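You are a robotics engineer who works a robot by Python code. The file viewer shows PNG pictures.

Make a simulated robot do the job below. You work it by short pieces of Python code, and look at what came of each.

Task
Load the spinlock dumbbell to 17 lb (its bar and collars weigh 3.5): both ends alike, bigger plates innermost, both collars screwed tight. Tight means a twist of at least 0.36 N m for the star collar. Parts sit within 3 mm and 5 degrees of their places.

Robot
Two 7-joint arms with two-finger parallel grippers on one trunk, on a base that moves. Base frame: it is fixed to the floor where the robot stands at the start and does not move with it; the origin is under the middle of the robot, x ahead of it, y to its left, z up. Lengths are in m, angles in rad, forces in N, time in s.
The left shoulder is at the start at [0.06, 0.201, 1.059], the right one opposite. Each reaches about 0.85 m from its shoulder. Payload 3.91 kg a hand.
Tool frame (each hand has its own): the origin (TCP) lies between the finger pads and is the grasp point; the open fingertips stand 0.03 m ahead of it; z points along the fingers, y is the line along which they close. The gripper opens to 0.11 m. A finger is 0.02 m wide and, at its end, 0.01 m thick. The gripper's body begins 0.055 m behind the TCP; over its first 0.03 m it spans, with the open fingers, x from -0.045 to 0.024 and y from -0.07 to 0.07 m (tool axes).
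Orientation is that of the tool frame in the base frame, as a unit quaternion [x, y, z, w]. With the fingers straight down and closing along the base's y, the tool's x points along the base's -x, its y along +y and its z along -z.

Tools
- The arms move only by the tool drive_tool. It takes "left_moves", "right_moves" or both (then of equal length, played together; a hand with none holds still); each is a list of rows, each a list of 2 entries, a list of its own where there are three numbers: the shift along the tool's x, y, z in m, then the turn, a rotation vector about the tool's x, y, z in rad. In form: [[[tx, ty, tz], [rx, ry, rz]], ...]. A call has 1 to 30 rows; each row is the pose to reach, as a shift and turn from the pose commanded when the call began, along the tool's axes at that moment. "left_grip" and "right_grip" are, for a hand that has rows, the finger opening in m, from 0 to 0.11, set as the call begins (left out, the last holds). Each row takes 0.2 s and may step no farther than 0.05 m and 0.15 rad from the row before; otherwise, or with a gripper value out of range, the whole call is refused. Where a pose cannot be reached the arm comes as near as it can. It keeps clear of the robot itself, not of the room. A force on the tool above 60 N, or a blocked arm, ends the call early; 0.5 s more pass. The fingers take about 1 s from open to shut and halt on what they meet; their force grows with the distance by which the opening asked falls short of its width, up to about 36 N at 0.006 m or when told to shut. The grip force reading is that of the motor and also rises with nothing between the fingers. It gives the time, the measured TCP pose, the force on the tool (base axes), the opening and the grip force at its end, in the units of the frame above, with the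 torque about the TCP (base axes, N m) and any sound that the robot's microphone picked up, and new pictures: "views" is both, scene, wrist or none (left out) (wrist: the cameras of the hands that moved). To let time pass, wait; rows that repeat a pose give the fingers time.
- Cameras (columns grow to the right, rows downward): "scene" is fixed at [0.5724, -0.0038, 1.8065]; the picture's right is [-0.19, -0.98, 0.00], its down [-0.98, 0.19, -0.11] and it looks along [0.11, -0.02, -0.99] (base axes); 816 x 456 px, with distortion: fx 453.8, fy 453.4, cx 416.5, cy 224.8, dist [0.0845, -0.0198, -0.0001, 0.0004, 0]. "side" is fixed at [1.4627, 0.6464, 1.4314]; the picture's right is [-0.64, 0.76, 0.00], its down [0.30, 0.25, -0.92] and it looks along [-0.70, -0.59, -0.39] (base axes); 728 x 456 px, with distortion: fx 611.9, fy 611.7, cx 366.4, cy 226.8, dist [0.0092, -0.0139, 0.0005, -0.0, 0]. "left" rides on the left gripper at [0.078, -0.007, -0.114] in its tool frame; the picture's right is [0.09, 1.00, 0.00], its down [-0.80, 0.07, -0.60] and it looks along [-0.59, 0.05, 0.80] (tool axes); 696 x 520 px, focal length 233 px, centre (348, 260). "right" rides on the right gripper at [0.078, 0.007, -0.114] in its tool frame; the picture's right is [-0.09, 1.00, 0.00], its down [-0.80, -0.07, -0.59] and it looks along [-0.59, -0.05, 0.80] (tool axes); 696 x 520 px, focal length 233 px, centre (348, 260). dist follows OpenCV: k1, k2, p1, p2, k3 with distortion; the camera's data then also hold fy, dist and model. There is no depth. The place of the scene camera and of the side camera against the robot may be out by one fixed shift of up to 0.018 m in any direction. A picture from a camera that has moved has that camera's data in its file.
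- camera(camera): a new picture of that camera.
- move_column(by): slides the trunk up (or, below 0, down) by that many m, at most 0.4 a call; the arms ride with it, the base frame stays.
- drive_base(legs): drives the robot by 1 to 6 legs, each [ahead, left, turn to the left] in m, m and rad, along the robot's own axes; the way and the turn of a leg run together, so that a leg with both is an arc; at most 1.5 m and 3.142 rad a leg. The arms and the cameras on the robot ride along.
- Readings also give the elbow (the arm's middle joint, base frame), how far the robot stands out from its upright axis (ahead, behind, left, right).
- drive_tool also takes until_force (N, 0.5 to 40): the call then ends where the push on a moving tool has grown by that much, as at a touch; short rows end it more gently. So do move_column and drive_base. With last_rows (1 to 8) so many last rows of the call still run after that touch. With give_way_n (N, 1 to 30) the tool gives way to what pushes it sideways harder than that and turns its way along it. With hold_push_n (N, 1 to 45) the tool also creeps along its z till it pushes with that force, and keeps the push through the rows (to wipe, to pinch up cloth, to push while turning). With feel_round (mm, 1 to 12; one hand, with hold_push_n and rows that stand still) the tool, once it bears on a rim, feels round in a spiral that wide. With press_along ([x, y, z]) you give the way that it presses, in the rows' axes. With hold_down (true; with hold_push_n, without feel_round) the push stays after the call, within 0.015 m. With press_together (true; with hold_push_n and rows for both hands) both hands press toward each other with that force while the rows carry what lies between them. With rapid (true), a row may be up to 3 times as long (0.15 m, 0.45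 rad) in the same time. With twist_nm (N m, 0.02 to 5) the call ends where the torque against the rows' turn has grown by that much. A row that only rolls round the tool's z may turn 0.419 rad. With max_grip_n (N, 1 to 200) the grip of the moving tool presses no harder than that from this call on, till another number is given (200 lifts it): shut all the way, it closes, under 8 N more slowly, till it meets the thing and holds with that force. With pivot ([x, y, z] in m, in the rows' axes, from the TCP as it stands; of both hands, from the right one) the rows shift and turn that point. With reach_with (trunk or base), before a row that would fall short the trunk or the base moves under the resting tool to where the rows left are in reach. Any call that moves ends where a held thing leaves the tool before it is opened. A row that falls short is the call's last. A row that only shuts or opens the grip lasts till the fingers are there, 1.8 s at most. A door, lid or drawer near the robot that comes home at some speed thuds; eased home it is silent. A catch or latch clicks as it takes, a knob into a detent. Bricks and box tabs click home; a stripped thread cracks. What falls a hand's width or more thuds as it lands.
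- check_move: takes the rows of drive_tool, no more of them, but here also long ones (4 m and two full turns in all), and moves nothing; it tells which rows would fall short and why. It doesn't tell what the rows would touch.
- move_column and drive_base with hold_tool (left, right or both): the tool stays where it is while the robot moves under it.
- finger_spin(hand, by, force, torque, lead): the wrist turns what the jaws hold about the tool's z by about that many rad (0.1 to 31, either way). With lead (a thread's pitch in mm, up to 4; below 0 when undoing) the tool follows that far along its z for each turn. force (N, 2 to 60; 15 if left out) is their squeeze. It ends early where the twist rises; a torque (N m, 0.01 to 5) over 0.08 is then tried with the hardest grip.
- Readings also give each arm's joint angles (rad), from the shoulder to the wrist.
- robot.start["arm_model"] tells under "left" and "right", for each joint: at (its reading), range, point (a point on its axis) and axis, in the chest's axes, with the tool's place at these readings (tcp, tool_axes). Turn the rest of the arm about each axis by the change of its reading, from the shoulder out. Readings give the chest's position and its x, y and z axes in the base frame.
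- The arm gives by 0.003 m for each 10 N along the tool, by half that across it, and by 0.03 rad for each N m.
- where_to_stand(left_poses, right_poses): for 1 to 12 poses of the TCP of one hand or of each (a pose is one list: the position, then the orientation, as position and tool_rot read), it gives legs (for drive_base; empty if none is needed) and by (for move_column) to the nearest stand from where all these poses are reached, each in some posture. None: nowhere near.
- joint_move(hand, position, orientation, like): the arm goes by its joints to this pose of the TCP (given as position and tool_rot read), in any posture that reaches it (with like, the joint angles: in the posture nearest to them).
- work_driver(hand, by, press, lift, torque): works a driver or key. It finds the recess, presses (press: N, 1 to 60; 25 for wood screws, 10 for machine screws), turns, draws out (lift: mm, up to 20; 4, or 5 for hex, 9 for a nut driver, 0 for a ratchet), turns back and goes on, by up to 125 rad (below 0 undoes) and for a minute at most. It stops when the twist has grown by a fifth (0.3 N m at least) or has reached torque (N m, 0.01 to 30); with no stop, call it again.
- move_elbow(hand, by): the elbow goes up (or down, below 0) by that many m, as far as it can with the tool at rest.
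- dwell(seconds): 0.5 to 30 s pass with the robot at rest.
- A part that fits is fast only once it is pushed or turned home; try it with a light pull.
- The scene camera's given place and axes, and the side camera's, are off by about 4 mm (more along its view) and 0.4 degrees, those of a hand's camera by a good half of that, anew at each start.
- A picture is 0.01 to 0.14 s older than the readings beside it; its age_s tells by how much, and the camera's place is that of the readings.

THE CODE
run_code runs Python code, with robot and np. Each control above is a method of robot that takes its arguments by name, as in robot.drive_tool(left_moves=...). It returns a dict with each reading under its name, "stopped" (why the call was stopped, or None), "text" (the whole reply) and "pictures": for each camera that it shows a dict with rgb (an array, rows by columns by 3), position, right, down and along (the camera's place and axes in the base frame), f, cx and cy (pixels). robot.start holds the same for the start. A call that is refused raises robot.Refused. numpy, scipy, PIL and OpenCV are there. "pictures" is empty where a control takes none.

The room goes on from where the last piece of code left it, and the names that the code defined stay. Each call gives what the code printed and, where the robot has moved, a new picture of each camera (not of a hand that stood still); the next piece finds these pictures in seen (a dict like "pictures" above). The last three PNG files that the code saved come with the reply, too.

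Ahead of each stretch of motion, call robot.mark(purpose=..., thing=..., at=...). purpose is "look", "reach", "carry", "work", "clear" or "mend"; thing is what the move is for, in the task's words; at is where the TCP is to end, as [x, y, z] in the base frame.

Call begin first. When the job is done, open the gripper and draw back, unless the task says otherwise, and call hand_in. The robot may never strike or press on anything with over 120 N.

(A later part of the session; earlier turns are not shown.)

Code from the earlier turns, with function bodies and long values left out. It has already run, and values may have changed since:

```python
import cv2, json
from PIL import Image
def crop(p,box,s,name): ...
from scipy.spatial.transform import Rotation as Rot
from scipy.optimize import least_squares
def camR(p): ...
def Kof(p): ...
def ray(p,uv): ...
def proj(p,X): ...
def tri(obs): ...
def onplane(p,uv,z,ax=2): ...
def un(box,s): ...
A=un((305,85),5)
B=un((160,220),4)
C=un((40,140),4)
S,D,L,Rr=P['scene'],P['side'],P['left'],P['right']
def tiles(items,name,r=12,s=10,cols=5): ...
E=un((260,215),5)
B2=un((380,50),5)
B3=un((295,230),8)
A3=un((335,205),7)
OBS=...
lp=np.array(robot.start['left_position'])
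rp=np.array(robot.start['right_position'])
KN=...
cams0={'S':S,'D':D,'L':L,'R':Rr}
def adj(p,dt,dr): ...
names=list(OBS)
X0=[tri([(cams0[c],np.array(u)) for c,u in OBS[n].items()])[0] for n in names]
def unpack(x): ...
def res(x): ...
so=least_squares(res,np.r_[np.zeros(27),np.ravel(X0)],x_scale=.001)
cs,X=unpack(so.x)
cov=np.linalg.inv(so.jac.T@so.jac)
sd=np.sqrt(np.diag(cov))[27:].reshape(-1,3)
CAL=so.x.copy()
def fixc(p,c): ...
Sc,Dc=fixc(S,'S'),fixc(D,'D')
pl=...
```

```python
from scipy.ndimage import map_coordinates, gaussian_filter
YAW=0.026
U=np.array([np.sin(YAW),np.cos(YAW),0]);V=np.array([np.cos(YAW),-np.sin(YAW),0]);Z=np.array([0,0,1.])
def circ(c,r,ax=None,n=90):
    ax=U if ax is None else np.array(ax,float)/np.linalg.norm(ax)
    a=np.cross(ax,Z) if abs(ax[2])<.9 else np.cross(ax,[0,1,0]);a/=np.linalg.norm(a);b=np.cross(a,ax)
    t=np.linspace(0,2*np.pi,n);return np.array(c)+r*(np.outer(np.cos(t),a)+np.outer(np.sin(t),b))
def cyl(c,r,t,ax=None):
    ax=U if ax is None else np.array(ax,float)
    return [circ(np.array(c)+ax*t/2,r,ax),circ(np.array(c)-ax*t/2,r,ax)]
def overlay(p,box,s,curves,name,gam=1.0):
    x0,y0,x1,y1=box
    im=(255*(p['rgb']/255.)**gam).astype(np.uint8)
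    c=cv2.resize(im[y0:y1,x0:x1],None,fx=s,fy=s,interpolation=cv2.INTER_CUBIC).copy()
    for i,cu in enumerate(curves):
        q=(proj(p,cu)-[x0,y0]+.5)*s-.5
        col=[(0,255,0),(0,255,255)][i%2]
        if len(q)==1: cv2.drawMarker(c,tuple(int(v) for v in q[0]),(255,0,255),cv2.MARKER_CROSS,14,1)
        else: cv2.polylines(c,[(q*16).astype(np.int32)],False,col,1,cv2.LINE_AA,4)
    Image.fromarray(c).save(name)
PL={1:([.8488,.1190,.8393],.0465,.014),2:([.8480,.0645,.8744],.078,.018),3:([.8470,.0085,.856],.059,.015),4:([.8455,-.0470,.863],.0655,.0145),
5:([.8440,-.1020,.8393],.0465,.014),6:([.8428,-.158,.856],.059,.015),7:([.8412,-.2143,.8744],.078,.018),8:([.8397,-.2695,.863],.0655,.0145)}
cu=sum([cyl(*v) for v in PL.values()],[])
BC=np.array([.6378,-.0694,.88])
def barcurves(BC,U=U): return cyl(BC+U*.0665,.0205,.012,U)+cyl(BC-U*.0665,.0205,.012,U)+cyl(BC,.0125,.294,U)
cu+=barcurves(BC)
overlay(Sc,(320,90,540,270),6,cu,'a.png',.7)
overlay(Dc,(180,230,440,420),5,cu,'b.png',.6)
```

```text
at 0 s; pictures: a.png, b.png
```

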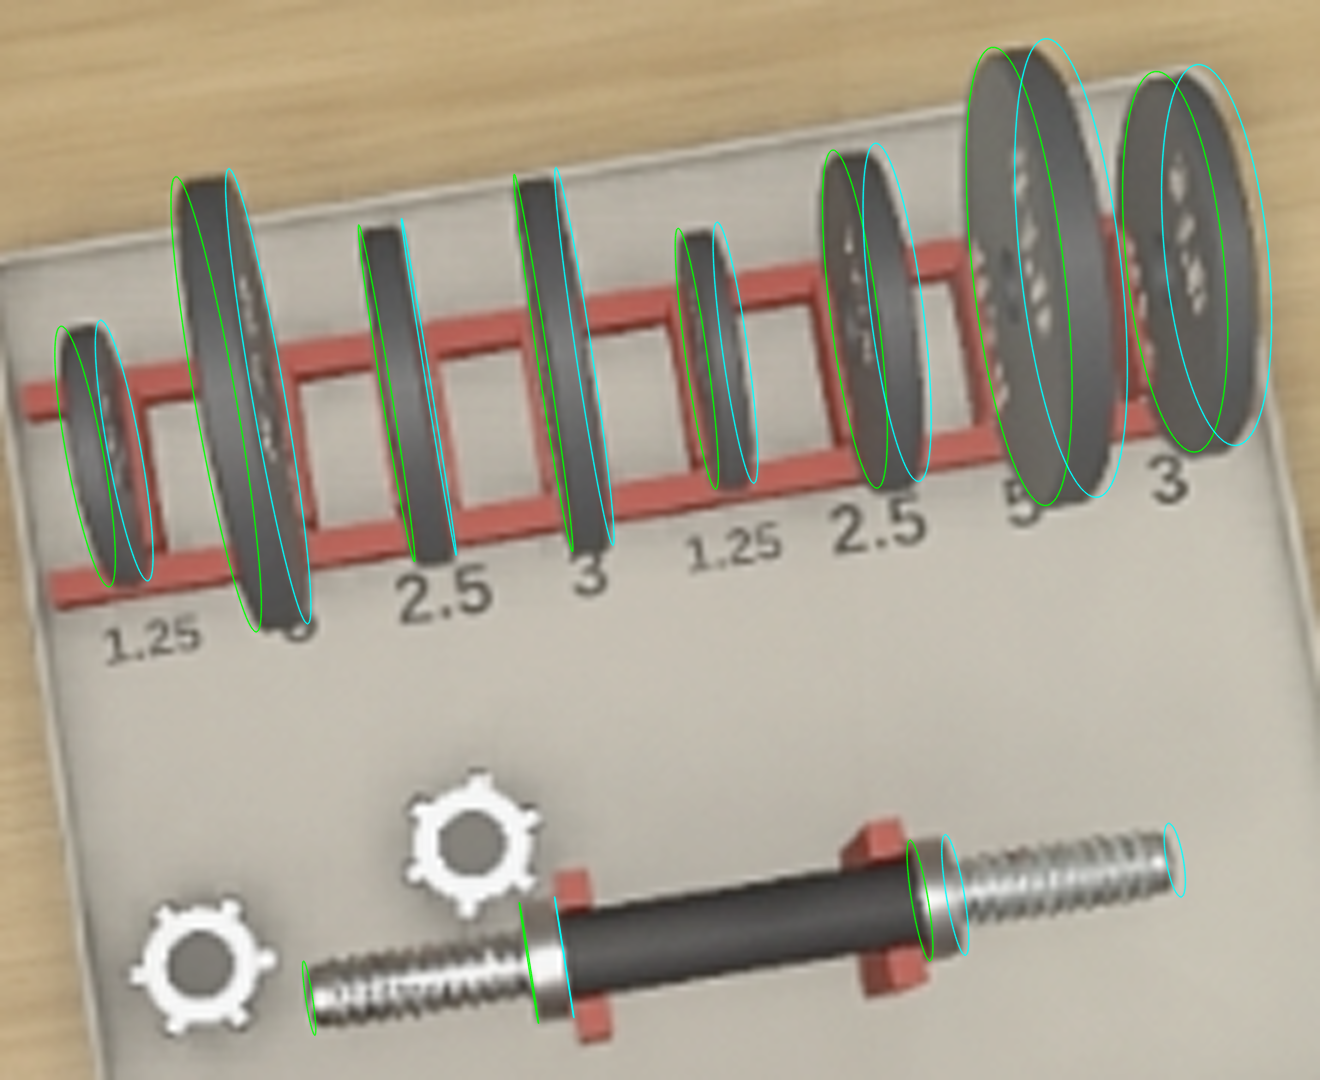

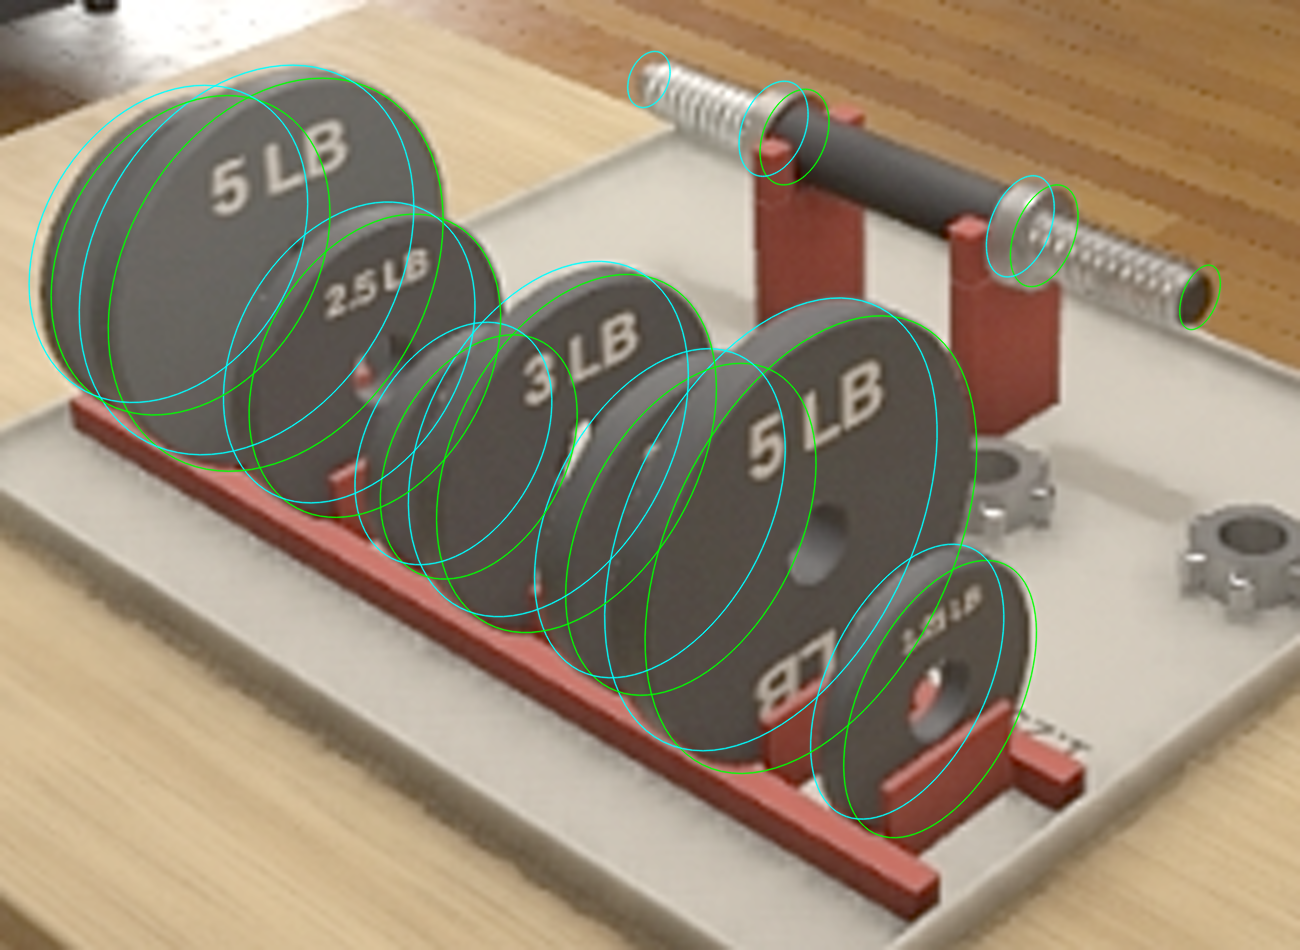

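```python
def hull(p,c,r,t,ax=None):
    q=proj(p,np.vstack(cyl(c,r,t,ax))).astype(np.float32);return cv2.convexHull(q)[:,0]
def support(p,c,r,t,ax,N):
    ax=U if ax is None else ax
    q=proj(p,np.vstack([circ(np.array(c)+ax*t/2,r,ax,240),circ(np.array(c)-ax*t/2,r,ax,240)]));return (N@q.T).max(1)
def sil_edges(p,c,r,t,ax=None,occ=[],w=2.2,thr=12,sign=1):
    g=gaussian_filter(p['rgb'].astype(float).mean(2),.4)
    H=hull(p,c,r,t,ax);cen=H.mean(0);pts=[];ns=[]
    for a,b in zip(H,np.roll(H,-1,0)):
        l=np.linalg.norm(b-a)
        if l<.4:continue
        n=np.array([(b-a)[1],-(b-a)[0]])/l
        if n@(a-cen)<0:n=-n
        for f in (np.arange(max(1,int(l/2)))+.5)/max(1,int(l/2)):
            m=a+(b-a)*f
            if any(cv2.pointPolygonTest(o,(float(m[0]),float(m[1])),True)>-2.5 for o in occ):continue
            s=np.arange(-w,w+.01,.1);pr=map_coordinates(g,[m[1]+s*n[1],m[0]+s*n[0]],order=3,mode='nearest') if False else cv2.remap(g.astype(np.float32),(m[0]+s*n[0]).astype(np.float32)[None],(m[1]+s*n[1]).astype(np.float32)[None],cv2.INTER_CUBIC)[0]
            d=gaussian_filter(np.gradient(pr)*10,3);d=d*sign if sign else abs(d);i=d.argmax()
            if d[i]>thr and 1<i<len(s)-2:pts.append(m+s[i]*n);ns.append(n)
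    return np.array(pts).reshape(-1,2),np.array(ns).reshape(-1,2)
typ={1:0,5:0,3:1,6:1,4:2,8:2,2:3,7:3}
def mk(x):
    out={}
    for k in range(1,9):
        y=x[k-1];t=typ[k]
        out[k]=(np.array([x[8]+np.tan(x[9])*y,y,x[10+t]]),x[14+t],x[18+t],Rot.from_rotvec(V*x[22+k-1]).apply(U))
    return out
x=np.r_[[PL[k][0][1] for k in range(1,9)],.8465,.026,[.8393,.856,.863,.8744],[.0465,.059,.0655,.078],[.013,.014,.014,.017],np.zeros(8)]
for it in range(3):
    M=mk(x);ED=[]
    for p in(Sc,Dc):
        Hs={k:hull(p,*M[k]) for k in M}
        for k in M:ED.append((p,k,*sil_edges(p,*M[k],occ=[Hs[j] for j in M if j!=k],thr=20)))
    def rs(x):
        M=mk(x);return np.concatenate([support(p,*M[k],n)-(n*q).sum(1) for p,k,q,n in ED if len(q)]+[x[22:]/.05])
    so=least_squares(rs,x,x_scale=.001,loss='soft_l1',f_scale=.3,diff_step=None);x=so.x
print(np.std(so.fun),len(so.fun),x[9])
PLf=mk(x)
for k,v in PLf.items():print(k,v)
cu=sum([cyl(*v) for v in PLf.values()],[])
cu+=[circ(PLf[k][0]+U*PLf[k][2]/2,.0145) for k in(1,2,6)]
overlay(Dc,(180,230,440,420),5,cu,'a.png',.6)
crop(D,(408,322,454,360),22,'b.png')
crop(Rr,(150,190,560,370),3,'c.png')
print('base front',[onplane(Sc,(430,366),z) for z in(.1,.2,.3)])
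```

```text
0.30680550845994004 778 0.026316335249758824
1 (array([0.8483, 0.119 , 0.838 ]), np.float64(0.0463967870121258), np.float64(0.01019541689728525), array([ 0.026 ,  0.9996, -0.0148]))
2 (array([0.8469, 0.0638, 0.8744]), np.float64(0.07745918342261182), np.float64(0.014947887632461606), array([ 0.026 ,  0.9996, -0.0114]))
3 (array([0.8454, 0.0091, 0.8536]), np.float64(0.059286619790885016), np.float64(0.013305598722081906), array([ 0.026 ,  0.9995, -0.0151]))
4 (array([ 0.844 , -0.0463,  0.8606]), np.float64(0.06544544602731774), np.float64(0.012603877606602809), array([0.026 , 0.9996, 0.0113]))
5 (array([ 0.8425, -0.1014,  0.838 ]), np.float64(0.0463967870121258), np.float64(0.01019541689728525), array([0.026 , 0.9996, 0.0146]))
6 (array([ 0.8411, -0.1566,  0.8536]), np.float64(0.059286619790885016), np.float64(0.013305598722081906), array([ 0.026 ,  0.9996, -0.0051]))
7 (array([ 0.8396, -0.2112,  0.8744]), np.float64(0.07745918342261182), np.float64(0.014947887632461606), array([0.026 , 0.9996, 0.0086]))
8 (array([ 0.8382, -0.2664,  0.8606]), np.float64(0.06544544602731774), np.float64(0.012603877606602809), array([0.026 , 0.9997, 0.0048]))
base front [array([0.2621, 0.0072, 0.1   ]), array([0.2811, 0.0065, 0.2   ]), array([0.3001, 0.0057, 0.3   ])]
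at 0 s; pictures: a.png, b.png, c.png
```

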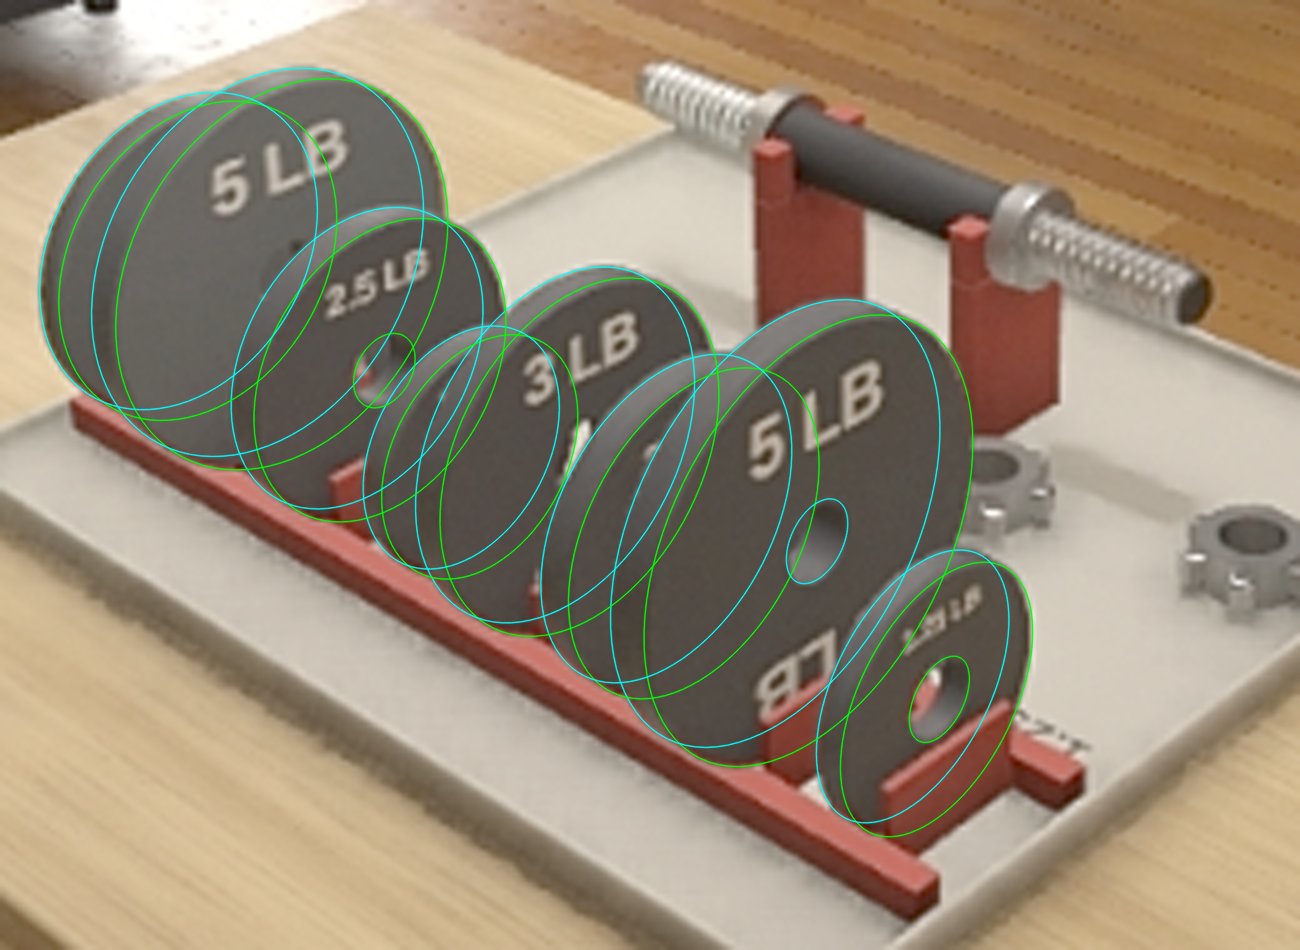

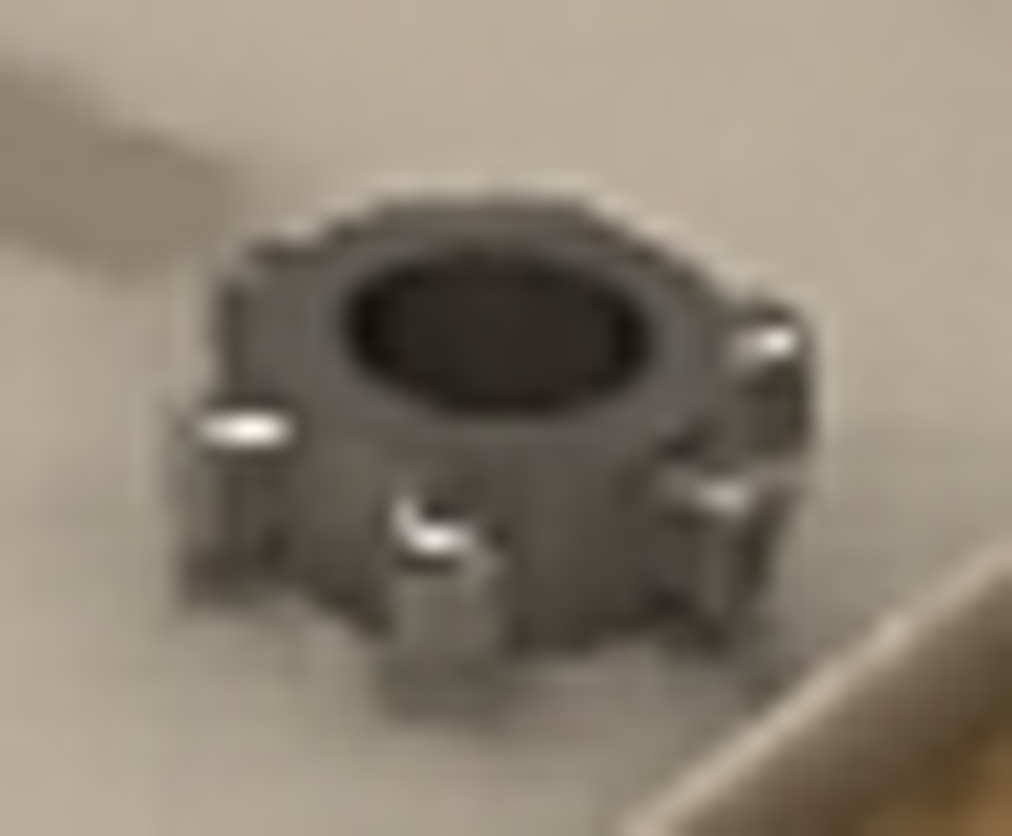

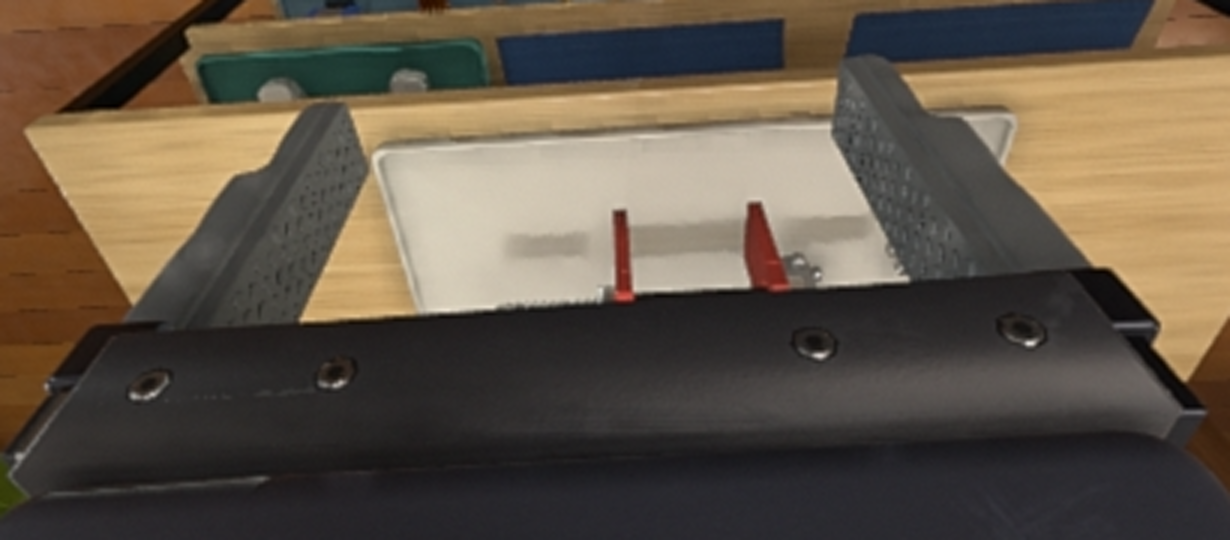

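```python
def toolcam(p,pos,q):
    M=Rot.from_quat(q).as_matrix();c=dict(p);c['position']=M.T@(np.array(p['position'])-pos)
    for k in('right','down','along'):c[k]=M.T@np.array(p[k])
    return c
Rt=toolcam(Rr,rp,robot.start['right_tool_rot']);Lt=toolcam(L,lp,robot.start['left_tool_rot']);G=un((150,190),3)
for n,uv in dict(tipin=(345,103),tipout=(303,108),step0=(270,165),step1=(236,177),up=(135,320),tipin2=(838,62),tipout2=(888,60),s0=(928,113),s1=(965,120),up2=(1088,266)).items():print(n,onplane(Rt,G(*uv)+.5,.01,0))
for n,uv in dict(railL=(115,335),railR=(1072,272),railL2=(15,470),railR2=(1185,410),carL=(92,327),carR=(1110,268)).items():print(n,onplane(Rt,G(*uv)+.5,.02,0),onplane(Rt,G(*uv)+.5,.024,0))
for n,uv in dict(boxbl=(762,385),boxbr=(850,404),boxtr=(858,305)).items():print(n,onplane(Dc,B2(*uv),lp[0]+.045,0)-lp)
def frame(z,x):
    z=np.array(z,float);z/=np.linalg.norm(z);x=np.array(x,float);x=x-z*(x@z);x/=np.linalg.norm(x);return Rot.from_matrix(np.c_[x,np.cross(z,x),z])
def Rface(t): t=np.radians(t);return frame(V*np.sin(t)-Z*np.cos(t),-V)
def Rrim(t,s): t=np.radians(t);return frame(V*np.sin(t)-Z*np.cos(t),s*U)
def Rscrew(s,roll=0): return frame(-s*U,Z)*Rot.from_rotvec([0,0,np.radians(roll)])
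def pose(p,R):return list(p)+list(R.as_quat())
AM=robot.start['arm_model']
def fk(h,q):
    m=AM[h];R=np.eye(3);t=np.zeros(3);pts=[]
    for a,p,d in zip(m['axis'],m['point'],np.array(q)-m['at']):
        a=np.array(a)/np.linalg.norm(a);p=np.array(p);pts.append(R@p+t)
        Ri=Rot.from_rotvec(a*d).as_matrix();t=R@(p-Ri@p)+t;R=R@Ri
    return R@np.array(m['tcp'])+t,R@np.array(m['tool_axes']).T,np.array(pts)
def ik(h,p,R,chest,q0=None,w=.002):
    q0=np.array(AM[h]['at'] if q0 is None else q0);rg=np.array(AM[h]['range'])
    def f(q):
        a,M,_=fk(h,q);return np.r_[a+chest-p,.3*Rot.from_matrix(M@R.as_matrix().T).as_rotvec(),w*(q-q0)]
    s=least_squares(f,np.clip(q0,rg[:,0]+.06,rg[:,1]-.06),bounds=(rg[:,0]+.05,rg[:,1]-.05));return s.x,np.linalg.norm(s.fun[:6])
C1=np.array([.6652,.1207,.806]);C2=np.array([.6905,.0161,.806])
LP={'p4':(PLf[4][0]+Z*.06,Rface(20)),'p6':(PLf[6][0]+Z*.06,Rface(20)),'p5':(PLf[5][0]+Z*.02,Rrim(10,-1)),'p1':(PLf[1][0]+Z*.02,Rrim(10,1)),'endR':(BC-U*.17+Z*.06,Rface(20)),'endRrim':(BC-U*.17+Z*.02,Rrim(10,-1)),'hold':(BC+Z*.015,Rrim(0,1)),'hold2':(BC+Z*.015,Rrim(0,-1)),'c1':(C1+Z*.012,Rface(0)),'s0':(BC+U*.18,Rscrew(1,-120)),'s':(BC+U*.18,Rscrew(1,0)),'s1':(BC+U*.14,Rscrew(1,120))}
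RP={'p8':(PLf[8][0]+Z*.06,Rface(20)),'p6':(PLf[6][0]+Z*.06,Rface(20)),'c2':(C2+Z*.012,Rface(0)),'s0':(BC-U*.18,Rscrew(-1,-120)),'s':(BC-U*.18,Rscrew(-1,0)),'s1':(BC-U*.14,Rscrew(-1,120))}
print(robot.where_to_stand(left_poses=[pose(*v) for v in LP.values()],right_poses=[pose(*v) for v in RP.values()])['text'])
for chest in([.17,-.07,1.0634],):
  for h,PP in(('left',LP),('right',RP)):
    for n,(p,R) in PP.items():
        q,e=ik(h,p,R,np.array(chest));print(h,n,q.round(2),round(e,4),fk(h,q)[2][3]+chest)
```

```text
tipin [ 0.01   -0.0537  0.0222]
tipout [ 0.01   -0.0629  0.0214]
step0 [ 0.01   -0.0615 -0.0017]
step1 [ 0.01   -0.0668 -0.0051]
up [ 0.01   -0.0662 -0.0424]
tipin2 [0.01   0.0527 0.0226]
tipout2 [0.01   0.0628 0.0216]
s0 [ 0.01    0.0623 -0.0013]
s1 [ 0.01    0.0675 -0.0047]
up2 [ 0.01    0.067  -0.0442]
railL [ 0.02   -0.0565 -0.0556] [ 0.024  -0.0521 -0.0597]
railR [ 0.02    0.0558 -0.0555] [ 0.024   0.0524 -0.0597]
railL2 [ 0.02   -0.0565 -0.0738] [ 0.024  -0.0521 -0.0767]
railR2 [ 0.02    0.0557 -0.0744] [ 0.024   0.0523 -0.0772]
carL [ 0.02   -0.0604 -0.0539] [ 0.024  -0.0557 -0.0582]
carR [ 0.02    0.0601 -0.0553] [ 0.024   0.0563 -0.0594]
boxbl [ 0.045  -0.0145  0.0615]
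boxbr [0.045  0.0172 0.0599]
boxtr [0.045  0.0159 0.0929]
legs: None
by: None
left p4 [-0.36  1.13 -0.07  0.97 -0.47  0.87  0.52] 0.0 [0.5143 0.0808 1.2329]
left p6 [-0.5   1.35 -0.07  0.66 -0.45  1.02  0.62] 0.0 [0.5166 0.0074 1.1859]
left p5 [-0.42  1.43 -0.23  0.58 -0.18  1.11  1.98] 0.0001 [0.5336 0.0188 1.1519]
left p1 [ 0.07  1.15  0.22  0.91 -0.65  1.   -1.29] 0.0001 [0.5364 0.1995 1.1812]
left endR [-0.92  1.04 -0.13  1.37 -0.52  0.82  1.13] 0.0 [ 0.4053 -0.0272  1.3004]
left endRrim [-1.02  1.19 -0.44  1.27  0.06  0.86  2.29] 0.0 [ 0.3911 -0.0768  1.2707]
left hold [-0.25  0.92  0.31  1.58 -0.69  0.97 -0.65] 0.0 [0.4879 0.14   1.2762]
left hold2 [-0.76  0.95 -0.46  1.58  0.07  0.83  1.95] 0.0 [0.4261 0.0207 1.3107]
left c1 [-0.06  0.87 -0.09  1.66 -0.47  0.66  0.35] 0.0 [0.4869 0.1915 1.2691]
left s0 [ 0.53  1.11  0.02  1.43 -2.22 -1.55 -0.52] 0.0001 [0.4903 0.3255 1.1492]
left s [0.61 1.12 0.15 1.43 0.83 1.49 0.58] 0.0 [0.4775 0.3454 1.1398]
left s1 [ 0.92  1.3   0.76  1.49  0.34  1.16 -1.19] 0.0 [0.4247 0.4065 1.0557]
right p8 [-0.03  0.93  0.03  1.17 -0.55  0.77  0.36] 0.0 [ 0.4981 -0.3336  1.2537]
right p6 [-0.23  1.05 -0.    1.08 -0.58  0.81  0.55] 0.0 [ 0.5133 -0.2674  1.2414]
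right c2 [-0.48  1.27  0.05  1.15 -0.44  0.95  0.82] 0.0 [ 0.514  -0.1651  1.2057]
right s0 [ 1.07  1.32  0.87  1.51  0.23  1.17 -1.11] 0.0 [ 0.3861 -0.5699  1.0399]
right s [0.67 1.1  0.21 1.51 0.82 1.41 0.56] 0.0 [ 0.4634 -0.5004  1.1412]
right s1 [ 0.54  1.1   0.13  1.56 -2.19 -1.38 -0.57] 0.0001 [ 0.4855 -0.4709  1.1513]
at 0 s; pictures: scene, side
```

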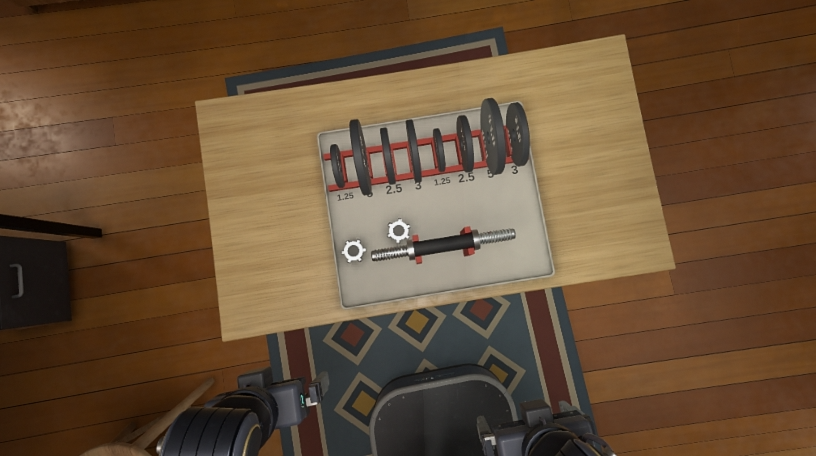

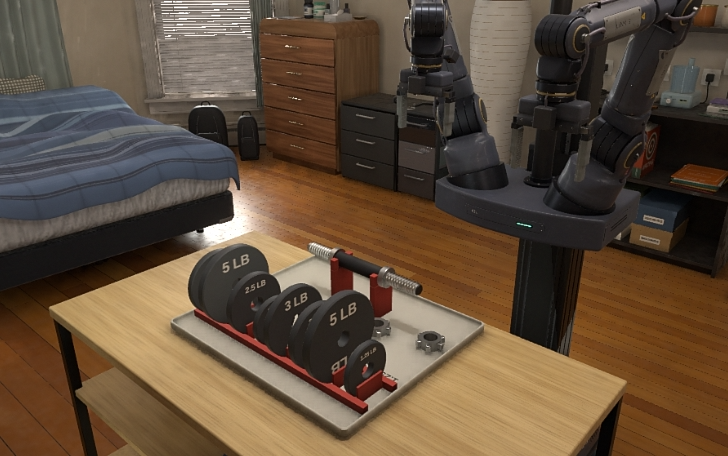

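```python
for n,v in LP.items():print('L',n,robot.where_to_stand(left_poses=[pose(*v)])['text'].replace('\n',' '))
for n,v in RP.items():print('R',n,robot.where_to_stand(right_poses=[pose(*v)])['text'].replace('\n',' '))
Rc=cs['R'];Lc=cs['L']
print([onplane(Rc,(380,72),z) for z in(.1,.2,.3)])
print(tri([(Lc,np.array((36,122.))),(Rc,np.array((211,204.)))]))
```

```text
L p4 legs: [[0.15, -0.15, 0.0], [0.0, 0.0, -0.262]] by: 0.0
L p6 legs: [[0.15, -0.075, 0.0], [0.0, 0.0, -0.524]] by: 0.0
L p5 legs: [[0.15, -0.15, 0.0], [0.0, 0.0, -0.524]] by: 0.0
L p1 legs: [[0.15, 0.0, 0.0], [0.0, 0.0, -0.524]] by: 0.0
L endR legs: [[0.075, -0.15, 0.0]] by: 0.0
L endRrim legs: [[0.15, -0.15, 0.0]] by: 0.0
L hold legs: [[0.15, 0.0, 0.0]] by: 0.0
L hold2 legs: [[0.15, 0.0, 0.0]] by: 0.0
L c1 legs: [[0.15, 0.0, 0.0]] by: 0.0
L s0 legs: [[0.15, 0.0, 0.0]] by: 0.0
L s legs: [[0.15, 0.0, 0.0]] by: 0.0
L s1 legs: [[0.15, 0.0, 0.0]] by: 0.0
R p8 legs: [[0.15, 0.0, 0.0], [0.0, 0.0, 0.262]] by: 0.0
R p6 legs: [[0.15, 0.0, 0.0], [0.0, 0.0, 0.262]] by: 0.0
R c2 legs: [[0.15, 0.075, 0.0]] by: 0.0
R s0 legs: [[0.15, 0.0, 0.0]] by: 0.0
R s legs: [[0.15, 0.0, 0.0]] by: 0.0
R s1 legs: [[0.15, 0.0, 0.0]] by: 0.0
[array([0.2409, 0.0144, 0.1   ]), array([0.2445, 0.0032, 0.2   ]), array([ 0.248 , -0.0079,  0.3   ])]
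(array([ 0.5201, -0.5473,  0.5701]), [array([-0.2,  1.1]), array([ 0.1, -0.9])])
at 0 s; pictures: scene, side
```

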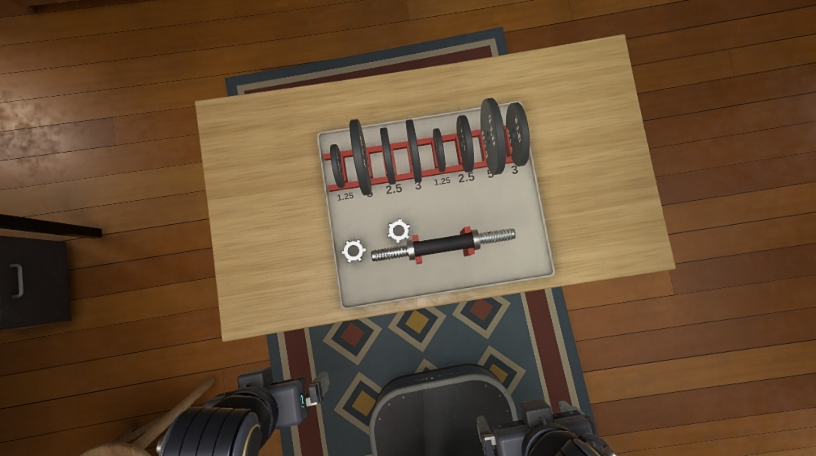

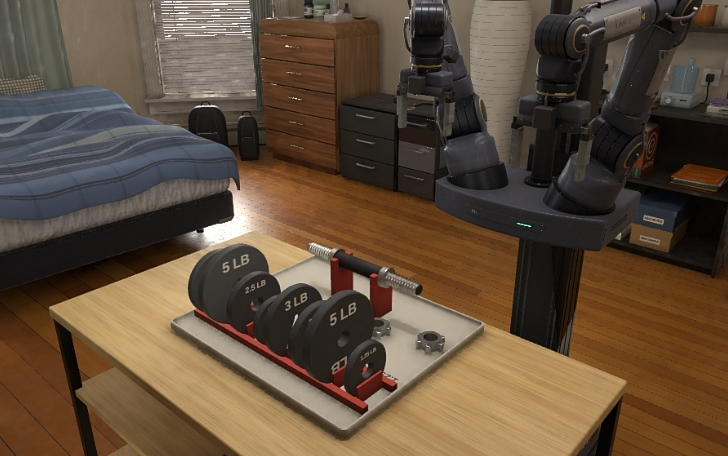

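```python
robot.mark(purpose='reach',thing='plates',at=[0.569,-0.208,1.122])
r=robot.drive_base(legs=[[0.21,-0.085,0.0]])
print(r['text']);last=r
```

```text
t: 2.1
left_position: [0.6711, 0.1346, 1.1174]
left_tool_rot: [-0.002, 1.0, 0.0, -0.002]
left_wrist_force: [-0.1, -0.7, -0.2]
left_ft_torque: [0.03, 0.0, 0.03]
left_finger_gap: 0.1098
left_grip_force: 0.0
left_joint angles: [-0.183, 0.309, -0.003, 1.491, -0.347, 1.417, 0.248]
left_elbow: [0.3698, 0.2091, 1.3654]
right_position: [0.5689, -0.2029, 1.1231]
right_tool_rot: [-0.002, 1.0, 0.0, -0.002]
right_wrist_force: [-0.1, 0.1, -0.2]
right_ft_torque: [0.0, -0.02, -0.01]
right_finger_gap: 0.1098
right_grip_force: 0.0
right_joint angles: [-0.375, 0.154, 0.159, 1.792, -0.328, 1.393, 0.627]
right_elbow: [0.3189, -0.3821, 1.3767]
trunk travel left (down, up): [-0.503, 0.087]
robot x, y, heading: [0.2121, -0.0859, -0.001]
stands out: [0.508, 0.287, 0.362, 0.371]
chest position: [0.2103, -0.0861, 1.062]
chest axes: [[1.0, 0.0031, -0.0018], [-0.0031, 1.0, -0.0001], [0.0018, 0.0001, 1.0]]
at 2 s; pictures: scene, right, left, side
```

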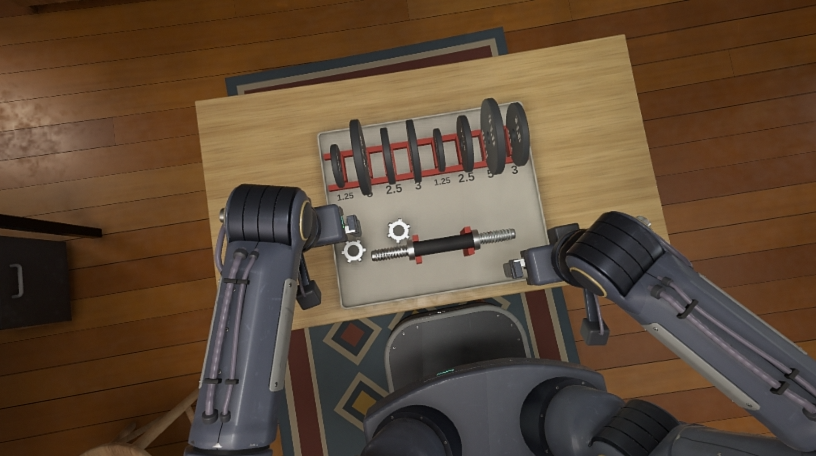

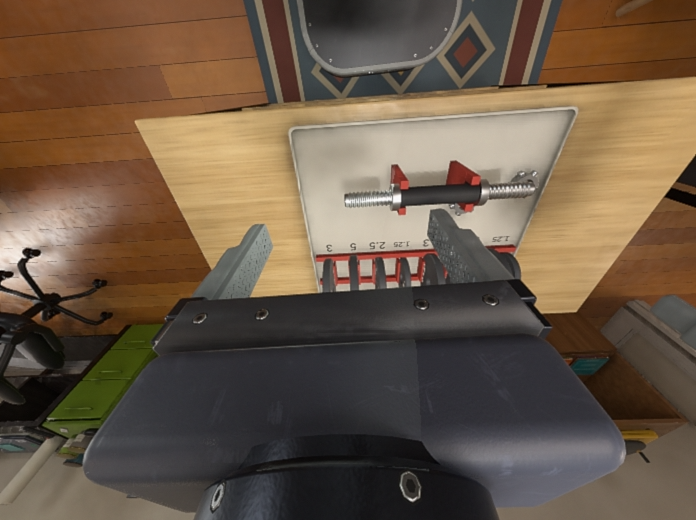

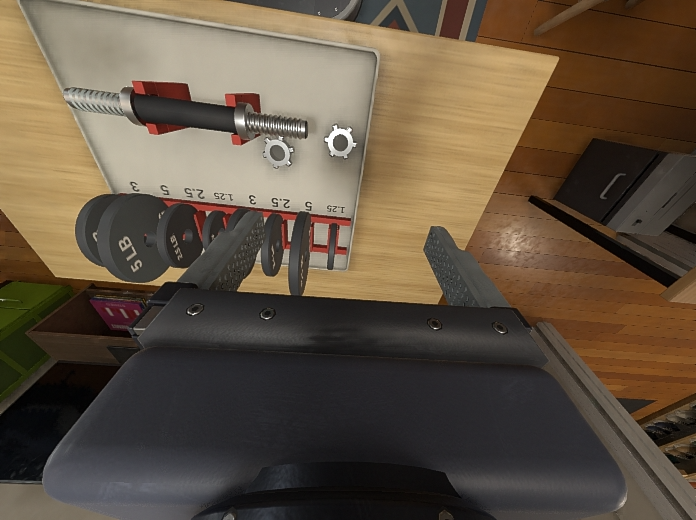

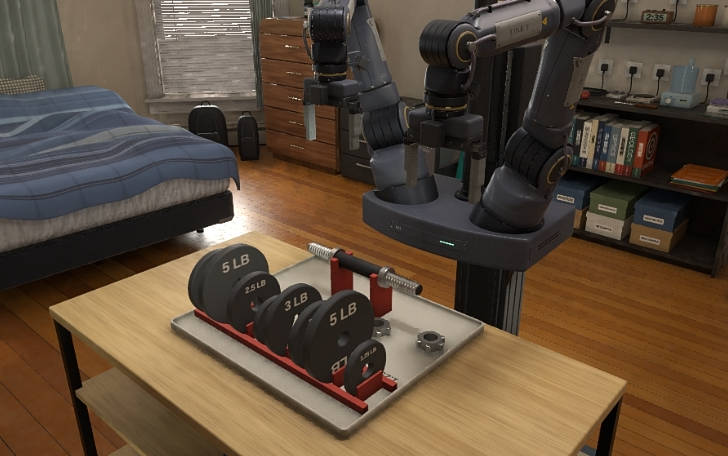

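```python
L1,R1=seen['left'],seen['right'];r1=r
def half(p):
    q=dict(p);q['cx']=p['cx']-.5;q['cy']=p['cy']-.5;return q
cu=sum([cyl(*v) for v in PLf.values()],[])+barcurves(BC)+[circ(C1,.013,Z),circ(C2,.013,Z)]+[X[n][None] for n in X if n.startswith(('post','tray','end','coll'))]
overlay(half(L1),(50,40,390,300),4,cu,'a.png',.8)
overlay(half(R1),(280,95,590,300),4,cu,'b.png',.8)
crop(seen['scene'],(490,200,650,360),6,'c.png')
S1=fixc(seen['scene'],'S')
print([onplane(S1,(595,343),z)-r['right_position'] for z in(1.22,1.24,1.26)])
```

```text
[array([-0.1025, -0.0007,  0.0969]), array([-0.0984,  0.0062,  0.1169]), array([-0.0943,  0.0131,  0.1369])]
at 2 s; pictures: a.png, b.png, c.png
```

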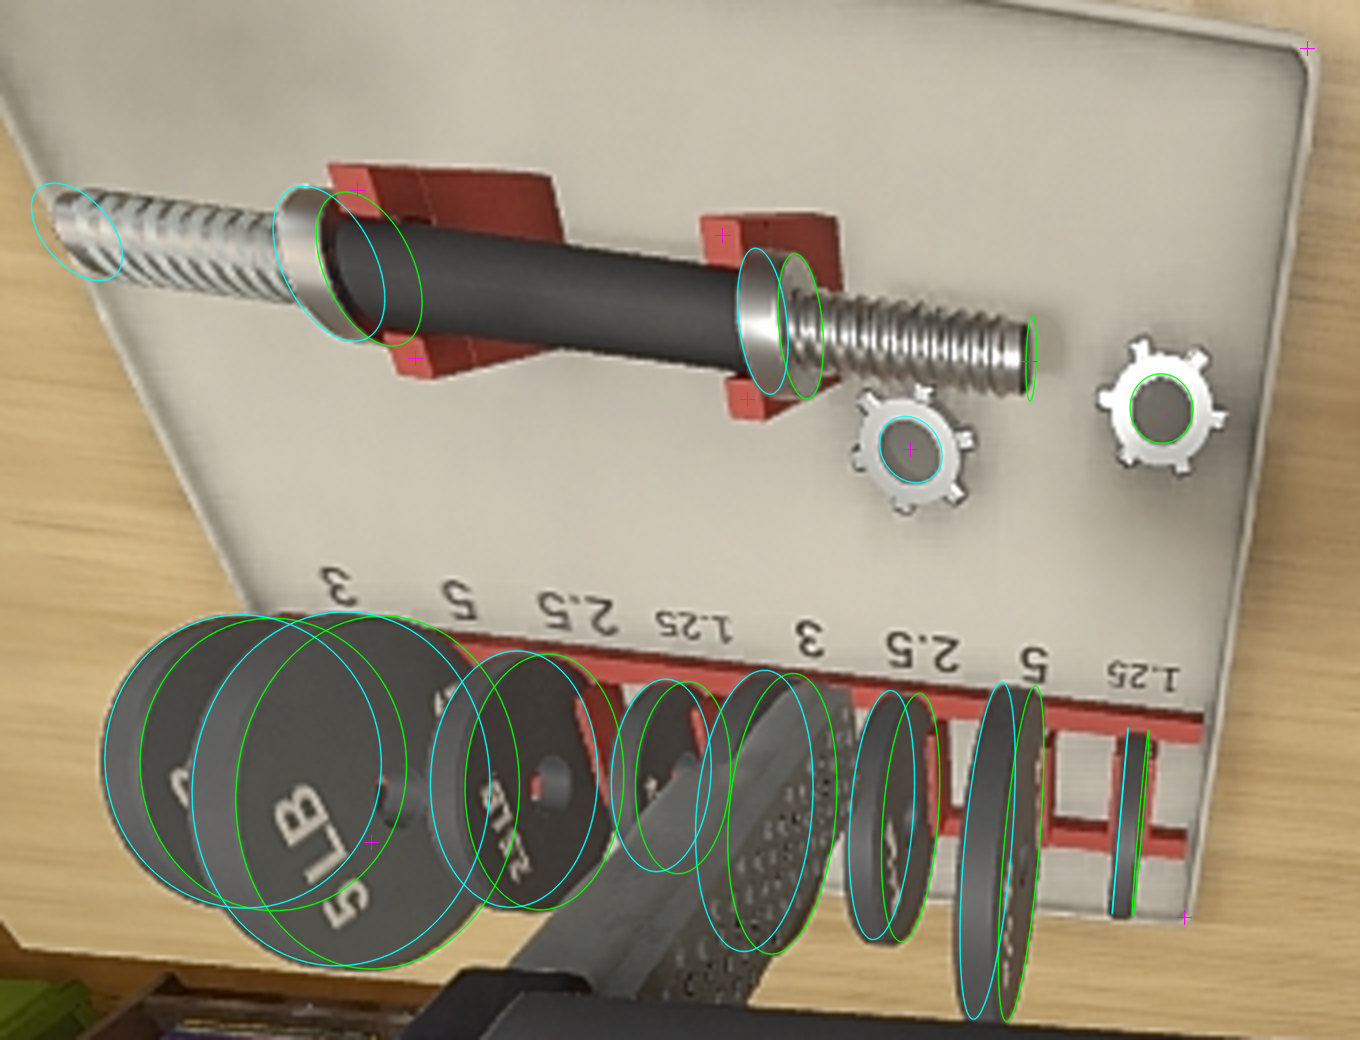

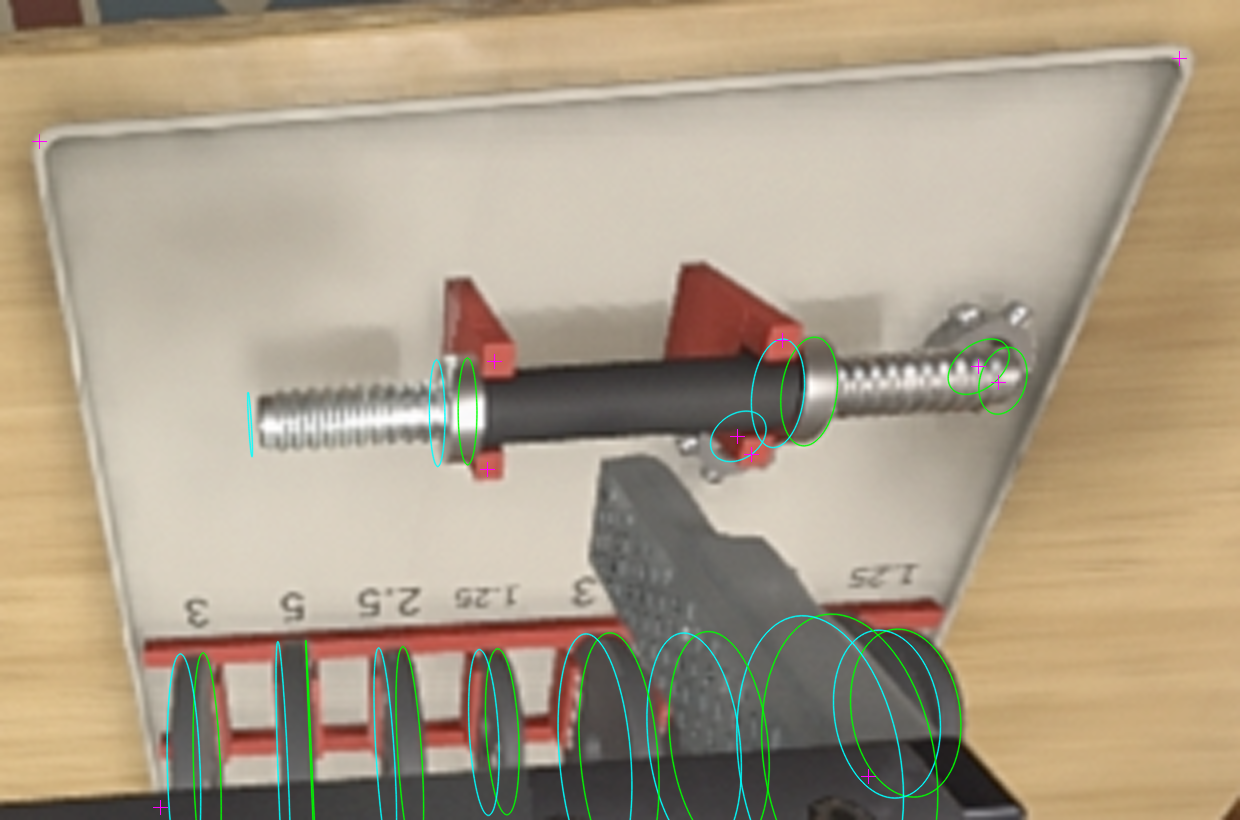

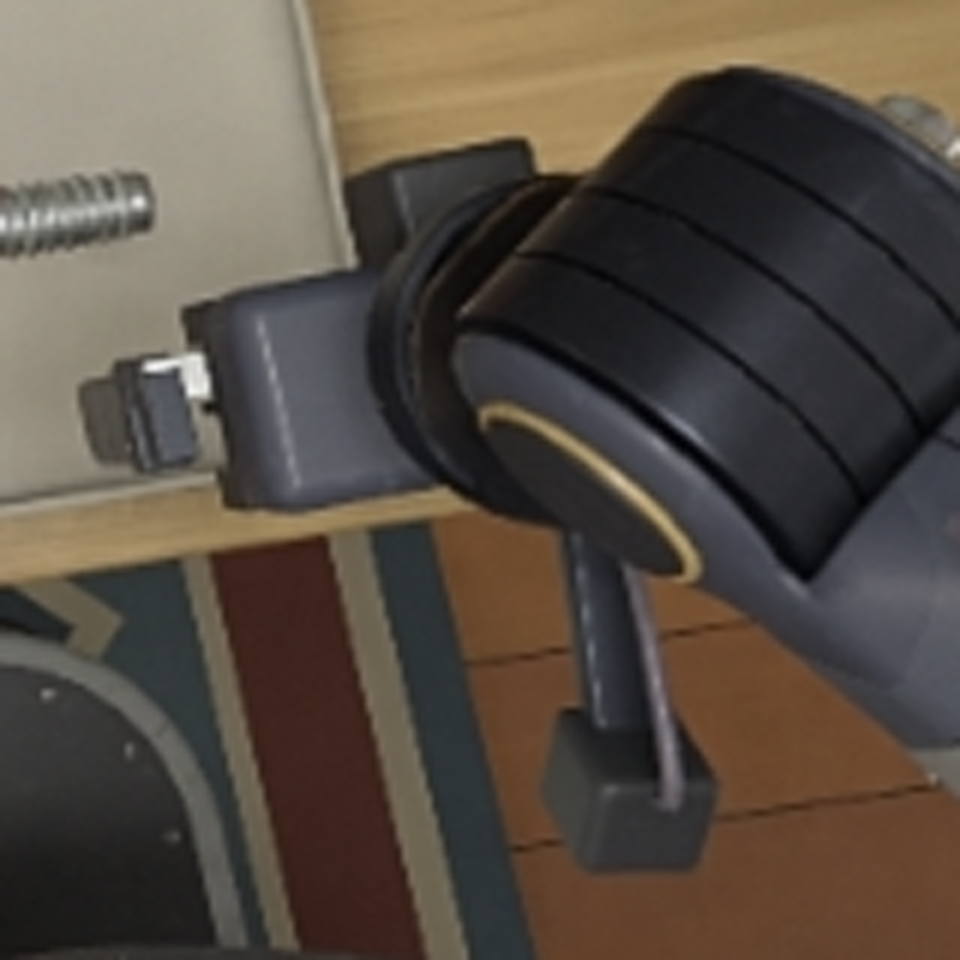

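```python
La=un((50,40),4);Ra=un((280,95),4)
add={'collar1':{'L1':La(1162,409)},'collar2':{'L1':La(911,450)},'postRnear':{'L1':La(354,188),'R1':Ra(499,359)},'postRfar':{'L1':La(408,357),'R1':Ra(489,464)},
'postLnear':{'L1':La(721,238),'R1':Ra(785,338)},'postLfar':{'L1':La(745,399),'R1':Ra(758,453)},'trayNL':{'L1':La(1311,46),'R1':Ra(1185,53)},'trayFL':{'L1':La(1188,916)},'trayNR':{'R1':Ra(43,134)},
'l8':{'S':A(1049,424),'L1':La(336,585),'R1':Ra(197,612),'L':C(391,517)},'l5':{'S':A(686,481),'L1':La(696,629),'R1':Ra(487,597)},'l1':{'S':A(202,558),'L1':La(1143,677),'R1':Ra(882,576),'L':C(1031,573)}}
for n,o in add.items():OBS.setdefault(n,{}).update(o)
names=list(OBS);cams0.update(L1=L1,R1=R1)
X0=[tri([(cams0[c],np.array(u)) for c,u in OBS[n].items()])[0] for n in names]
def unpack(x):
    sh=x[:3];cs={}
    for c in cams0:
        i='SDLR'.index(c[0]);v=x[3+6*i:9+6*i]
        if c in('S','D'):cs[c]=adj(cams0[c],v[:3]+sh,v[3:])
        else: M=camR(cams0[c]).T;cs[c]=adj(cams0[c],M@v[:3],M@v[3:])
    return cs,dict(zip(names,x[27:].reshape(-1,3)))
so=least_squares(res,np.r_[np.zeros(27),np.ravel(X0)],x_scale=.001)
Xold=X;cs,X=unpack(so.x);print(so.cost,len(so.fun));print(so.x[:3]);print(so.x[3:27].reshape(4,6))
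cov=np.linalg.inv(so.jac.T@so.jac);sd=np.sqrt(np.diag(cov))[27:].reshape(-1,3)
for n,s_ in zip(names,sd):print(n,X[n],s_,X[n]-Xold.get(n,X[n]))
CAL1=so.x.copy()
```

```text
40.23670338818488 193
[ 0.0075 -0.0028 -0.0091]
[[ 0.0018  0.0004 -0.0044  0.0028 -0.005   0.0037]
 [-0.0011 -0.0007  0.0036 -0.0023  0.     -0.0033]
 [ 0.0003 -0.0016  0.001  -0.0026 -0.0007 -0.0012]
 [-0.0013  0.001   0.0013  0.0012  0.0016  0.0022]]
collar1 [0.6651 0.121  0.8071] [0.0013 0.001  0.0012] [-0.0002  0.0003  0.0009]
collar2 [0.6904 0.0167 0.807 ] [0.0013 0.0011 0.0012] [-0.      0.0006  0.001 ]
trayNL [0.548  0.1637 0.7972] [0.0013 0.001  0.001 ] [-0.      0.0003  0.0011]
trayFL [0.9399 0.1553 0.7964] [0.0015 0.0012 0.0012] [-0.001   0.0008  0.001 ]
trayFR [ 0.9272 -0.3054  0.7971] [0.0016 0.0016 0.0012] [-0.0005  0.0012  0.0011]
trayNR [ 0.5366 -0.2944  0.7973] [0.0013 0.0012 0.0012] [-0.0008  0.0017  0.0014]
postRfar [ 0.6583 -0.1217  0.8868] [0.0012 0.001  0.001 ] [-0.0008 -0.0002  0.0004]
postRnear [ 0.6145 -0.1206  0.8867] [0.0012 0.001  0.001 ] [-0.0003  0.0006  0.0006]
postLfar [ 0.6613 -0.0156  0.8872] [0.0012 0.001  0.001 ] [-0.0002  0.0005  0.0009]
postLnear [ 0.6165 -0.0147  0.8868] [0.0012 0.001  0.0011] [0.0004 0.0001 0.0002]
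endL [0.6424 0.0772 0.8803] [0.0014 0.0011 0.0013] [-0.0003  0.0003  0.0007]
tNL [0.5271 0.4314 0.7796] [0.0014 0.0011 0.0011] [ 0.0004 -0.0005  0.0012]
tNR [ 0.5031 -0.5592  0.7797] [0.0015 0.0018 0.0013] [0.0011 0.0023 0.0014]
tFR [ 1.0441 -0.5744  0.7799] [0.0017 0.0021 0.0013] [-0.0006  0.0017  0.0012]
d1 [0.4172 0.2809 0.0033] [0.0022 0.002  0.0037] [0.0022 0.0008 0.0003]
d2 [0.4198 0.0275 0.0047] [0.0022 0.0019 0.0037] [0.0022 0.0009 0.0004]
d3 [ 0.4217 -0.2248  0.0037] [0.0023 0.0021 0.0036] [0.0021 0.0011 0.0005]
l8 [ 0.7788 -0.2634  0.7919] [0.0015 0.0014 0.0017] [0. 0. 0.]
l5 [ 0.7847 -0.0987  0.7914] [0.0015 0.0012 0.002 ] [0. 0. 0.]
l1 [0.7896 0.1199 0.7921] [0.0015 0.0011 0.0017] [0. 0. 0.]
at 2 s; pictures: none, as the robot has not moved
```

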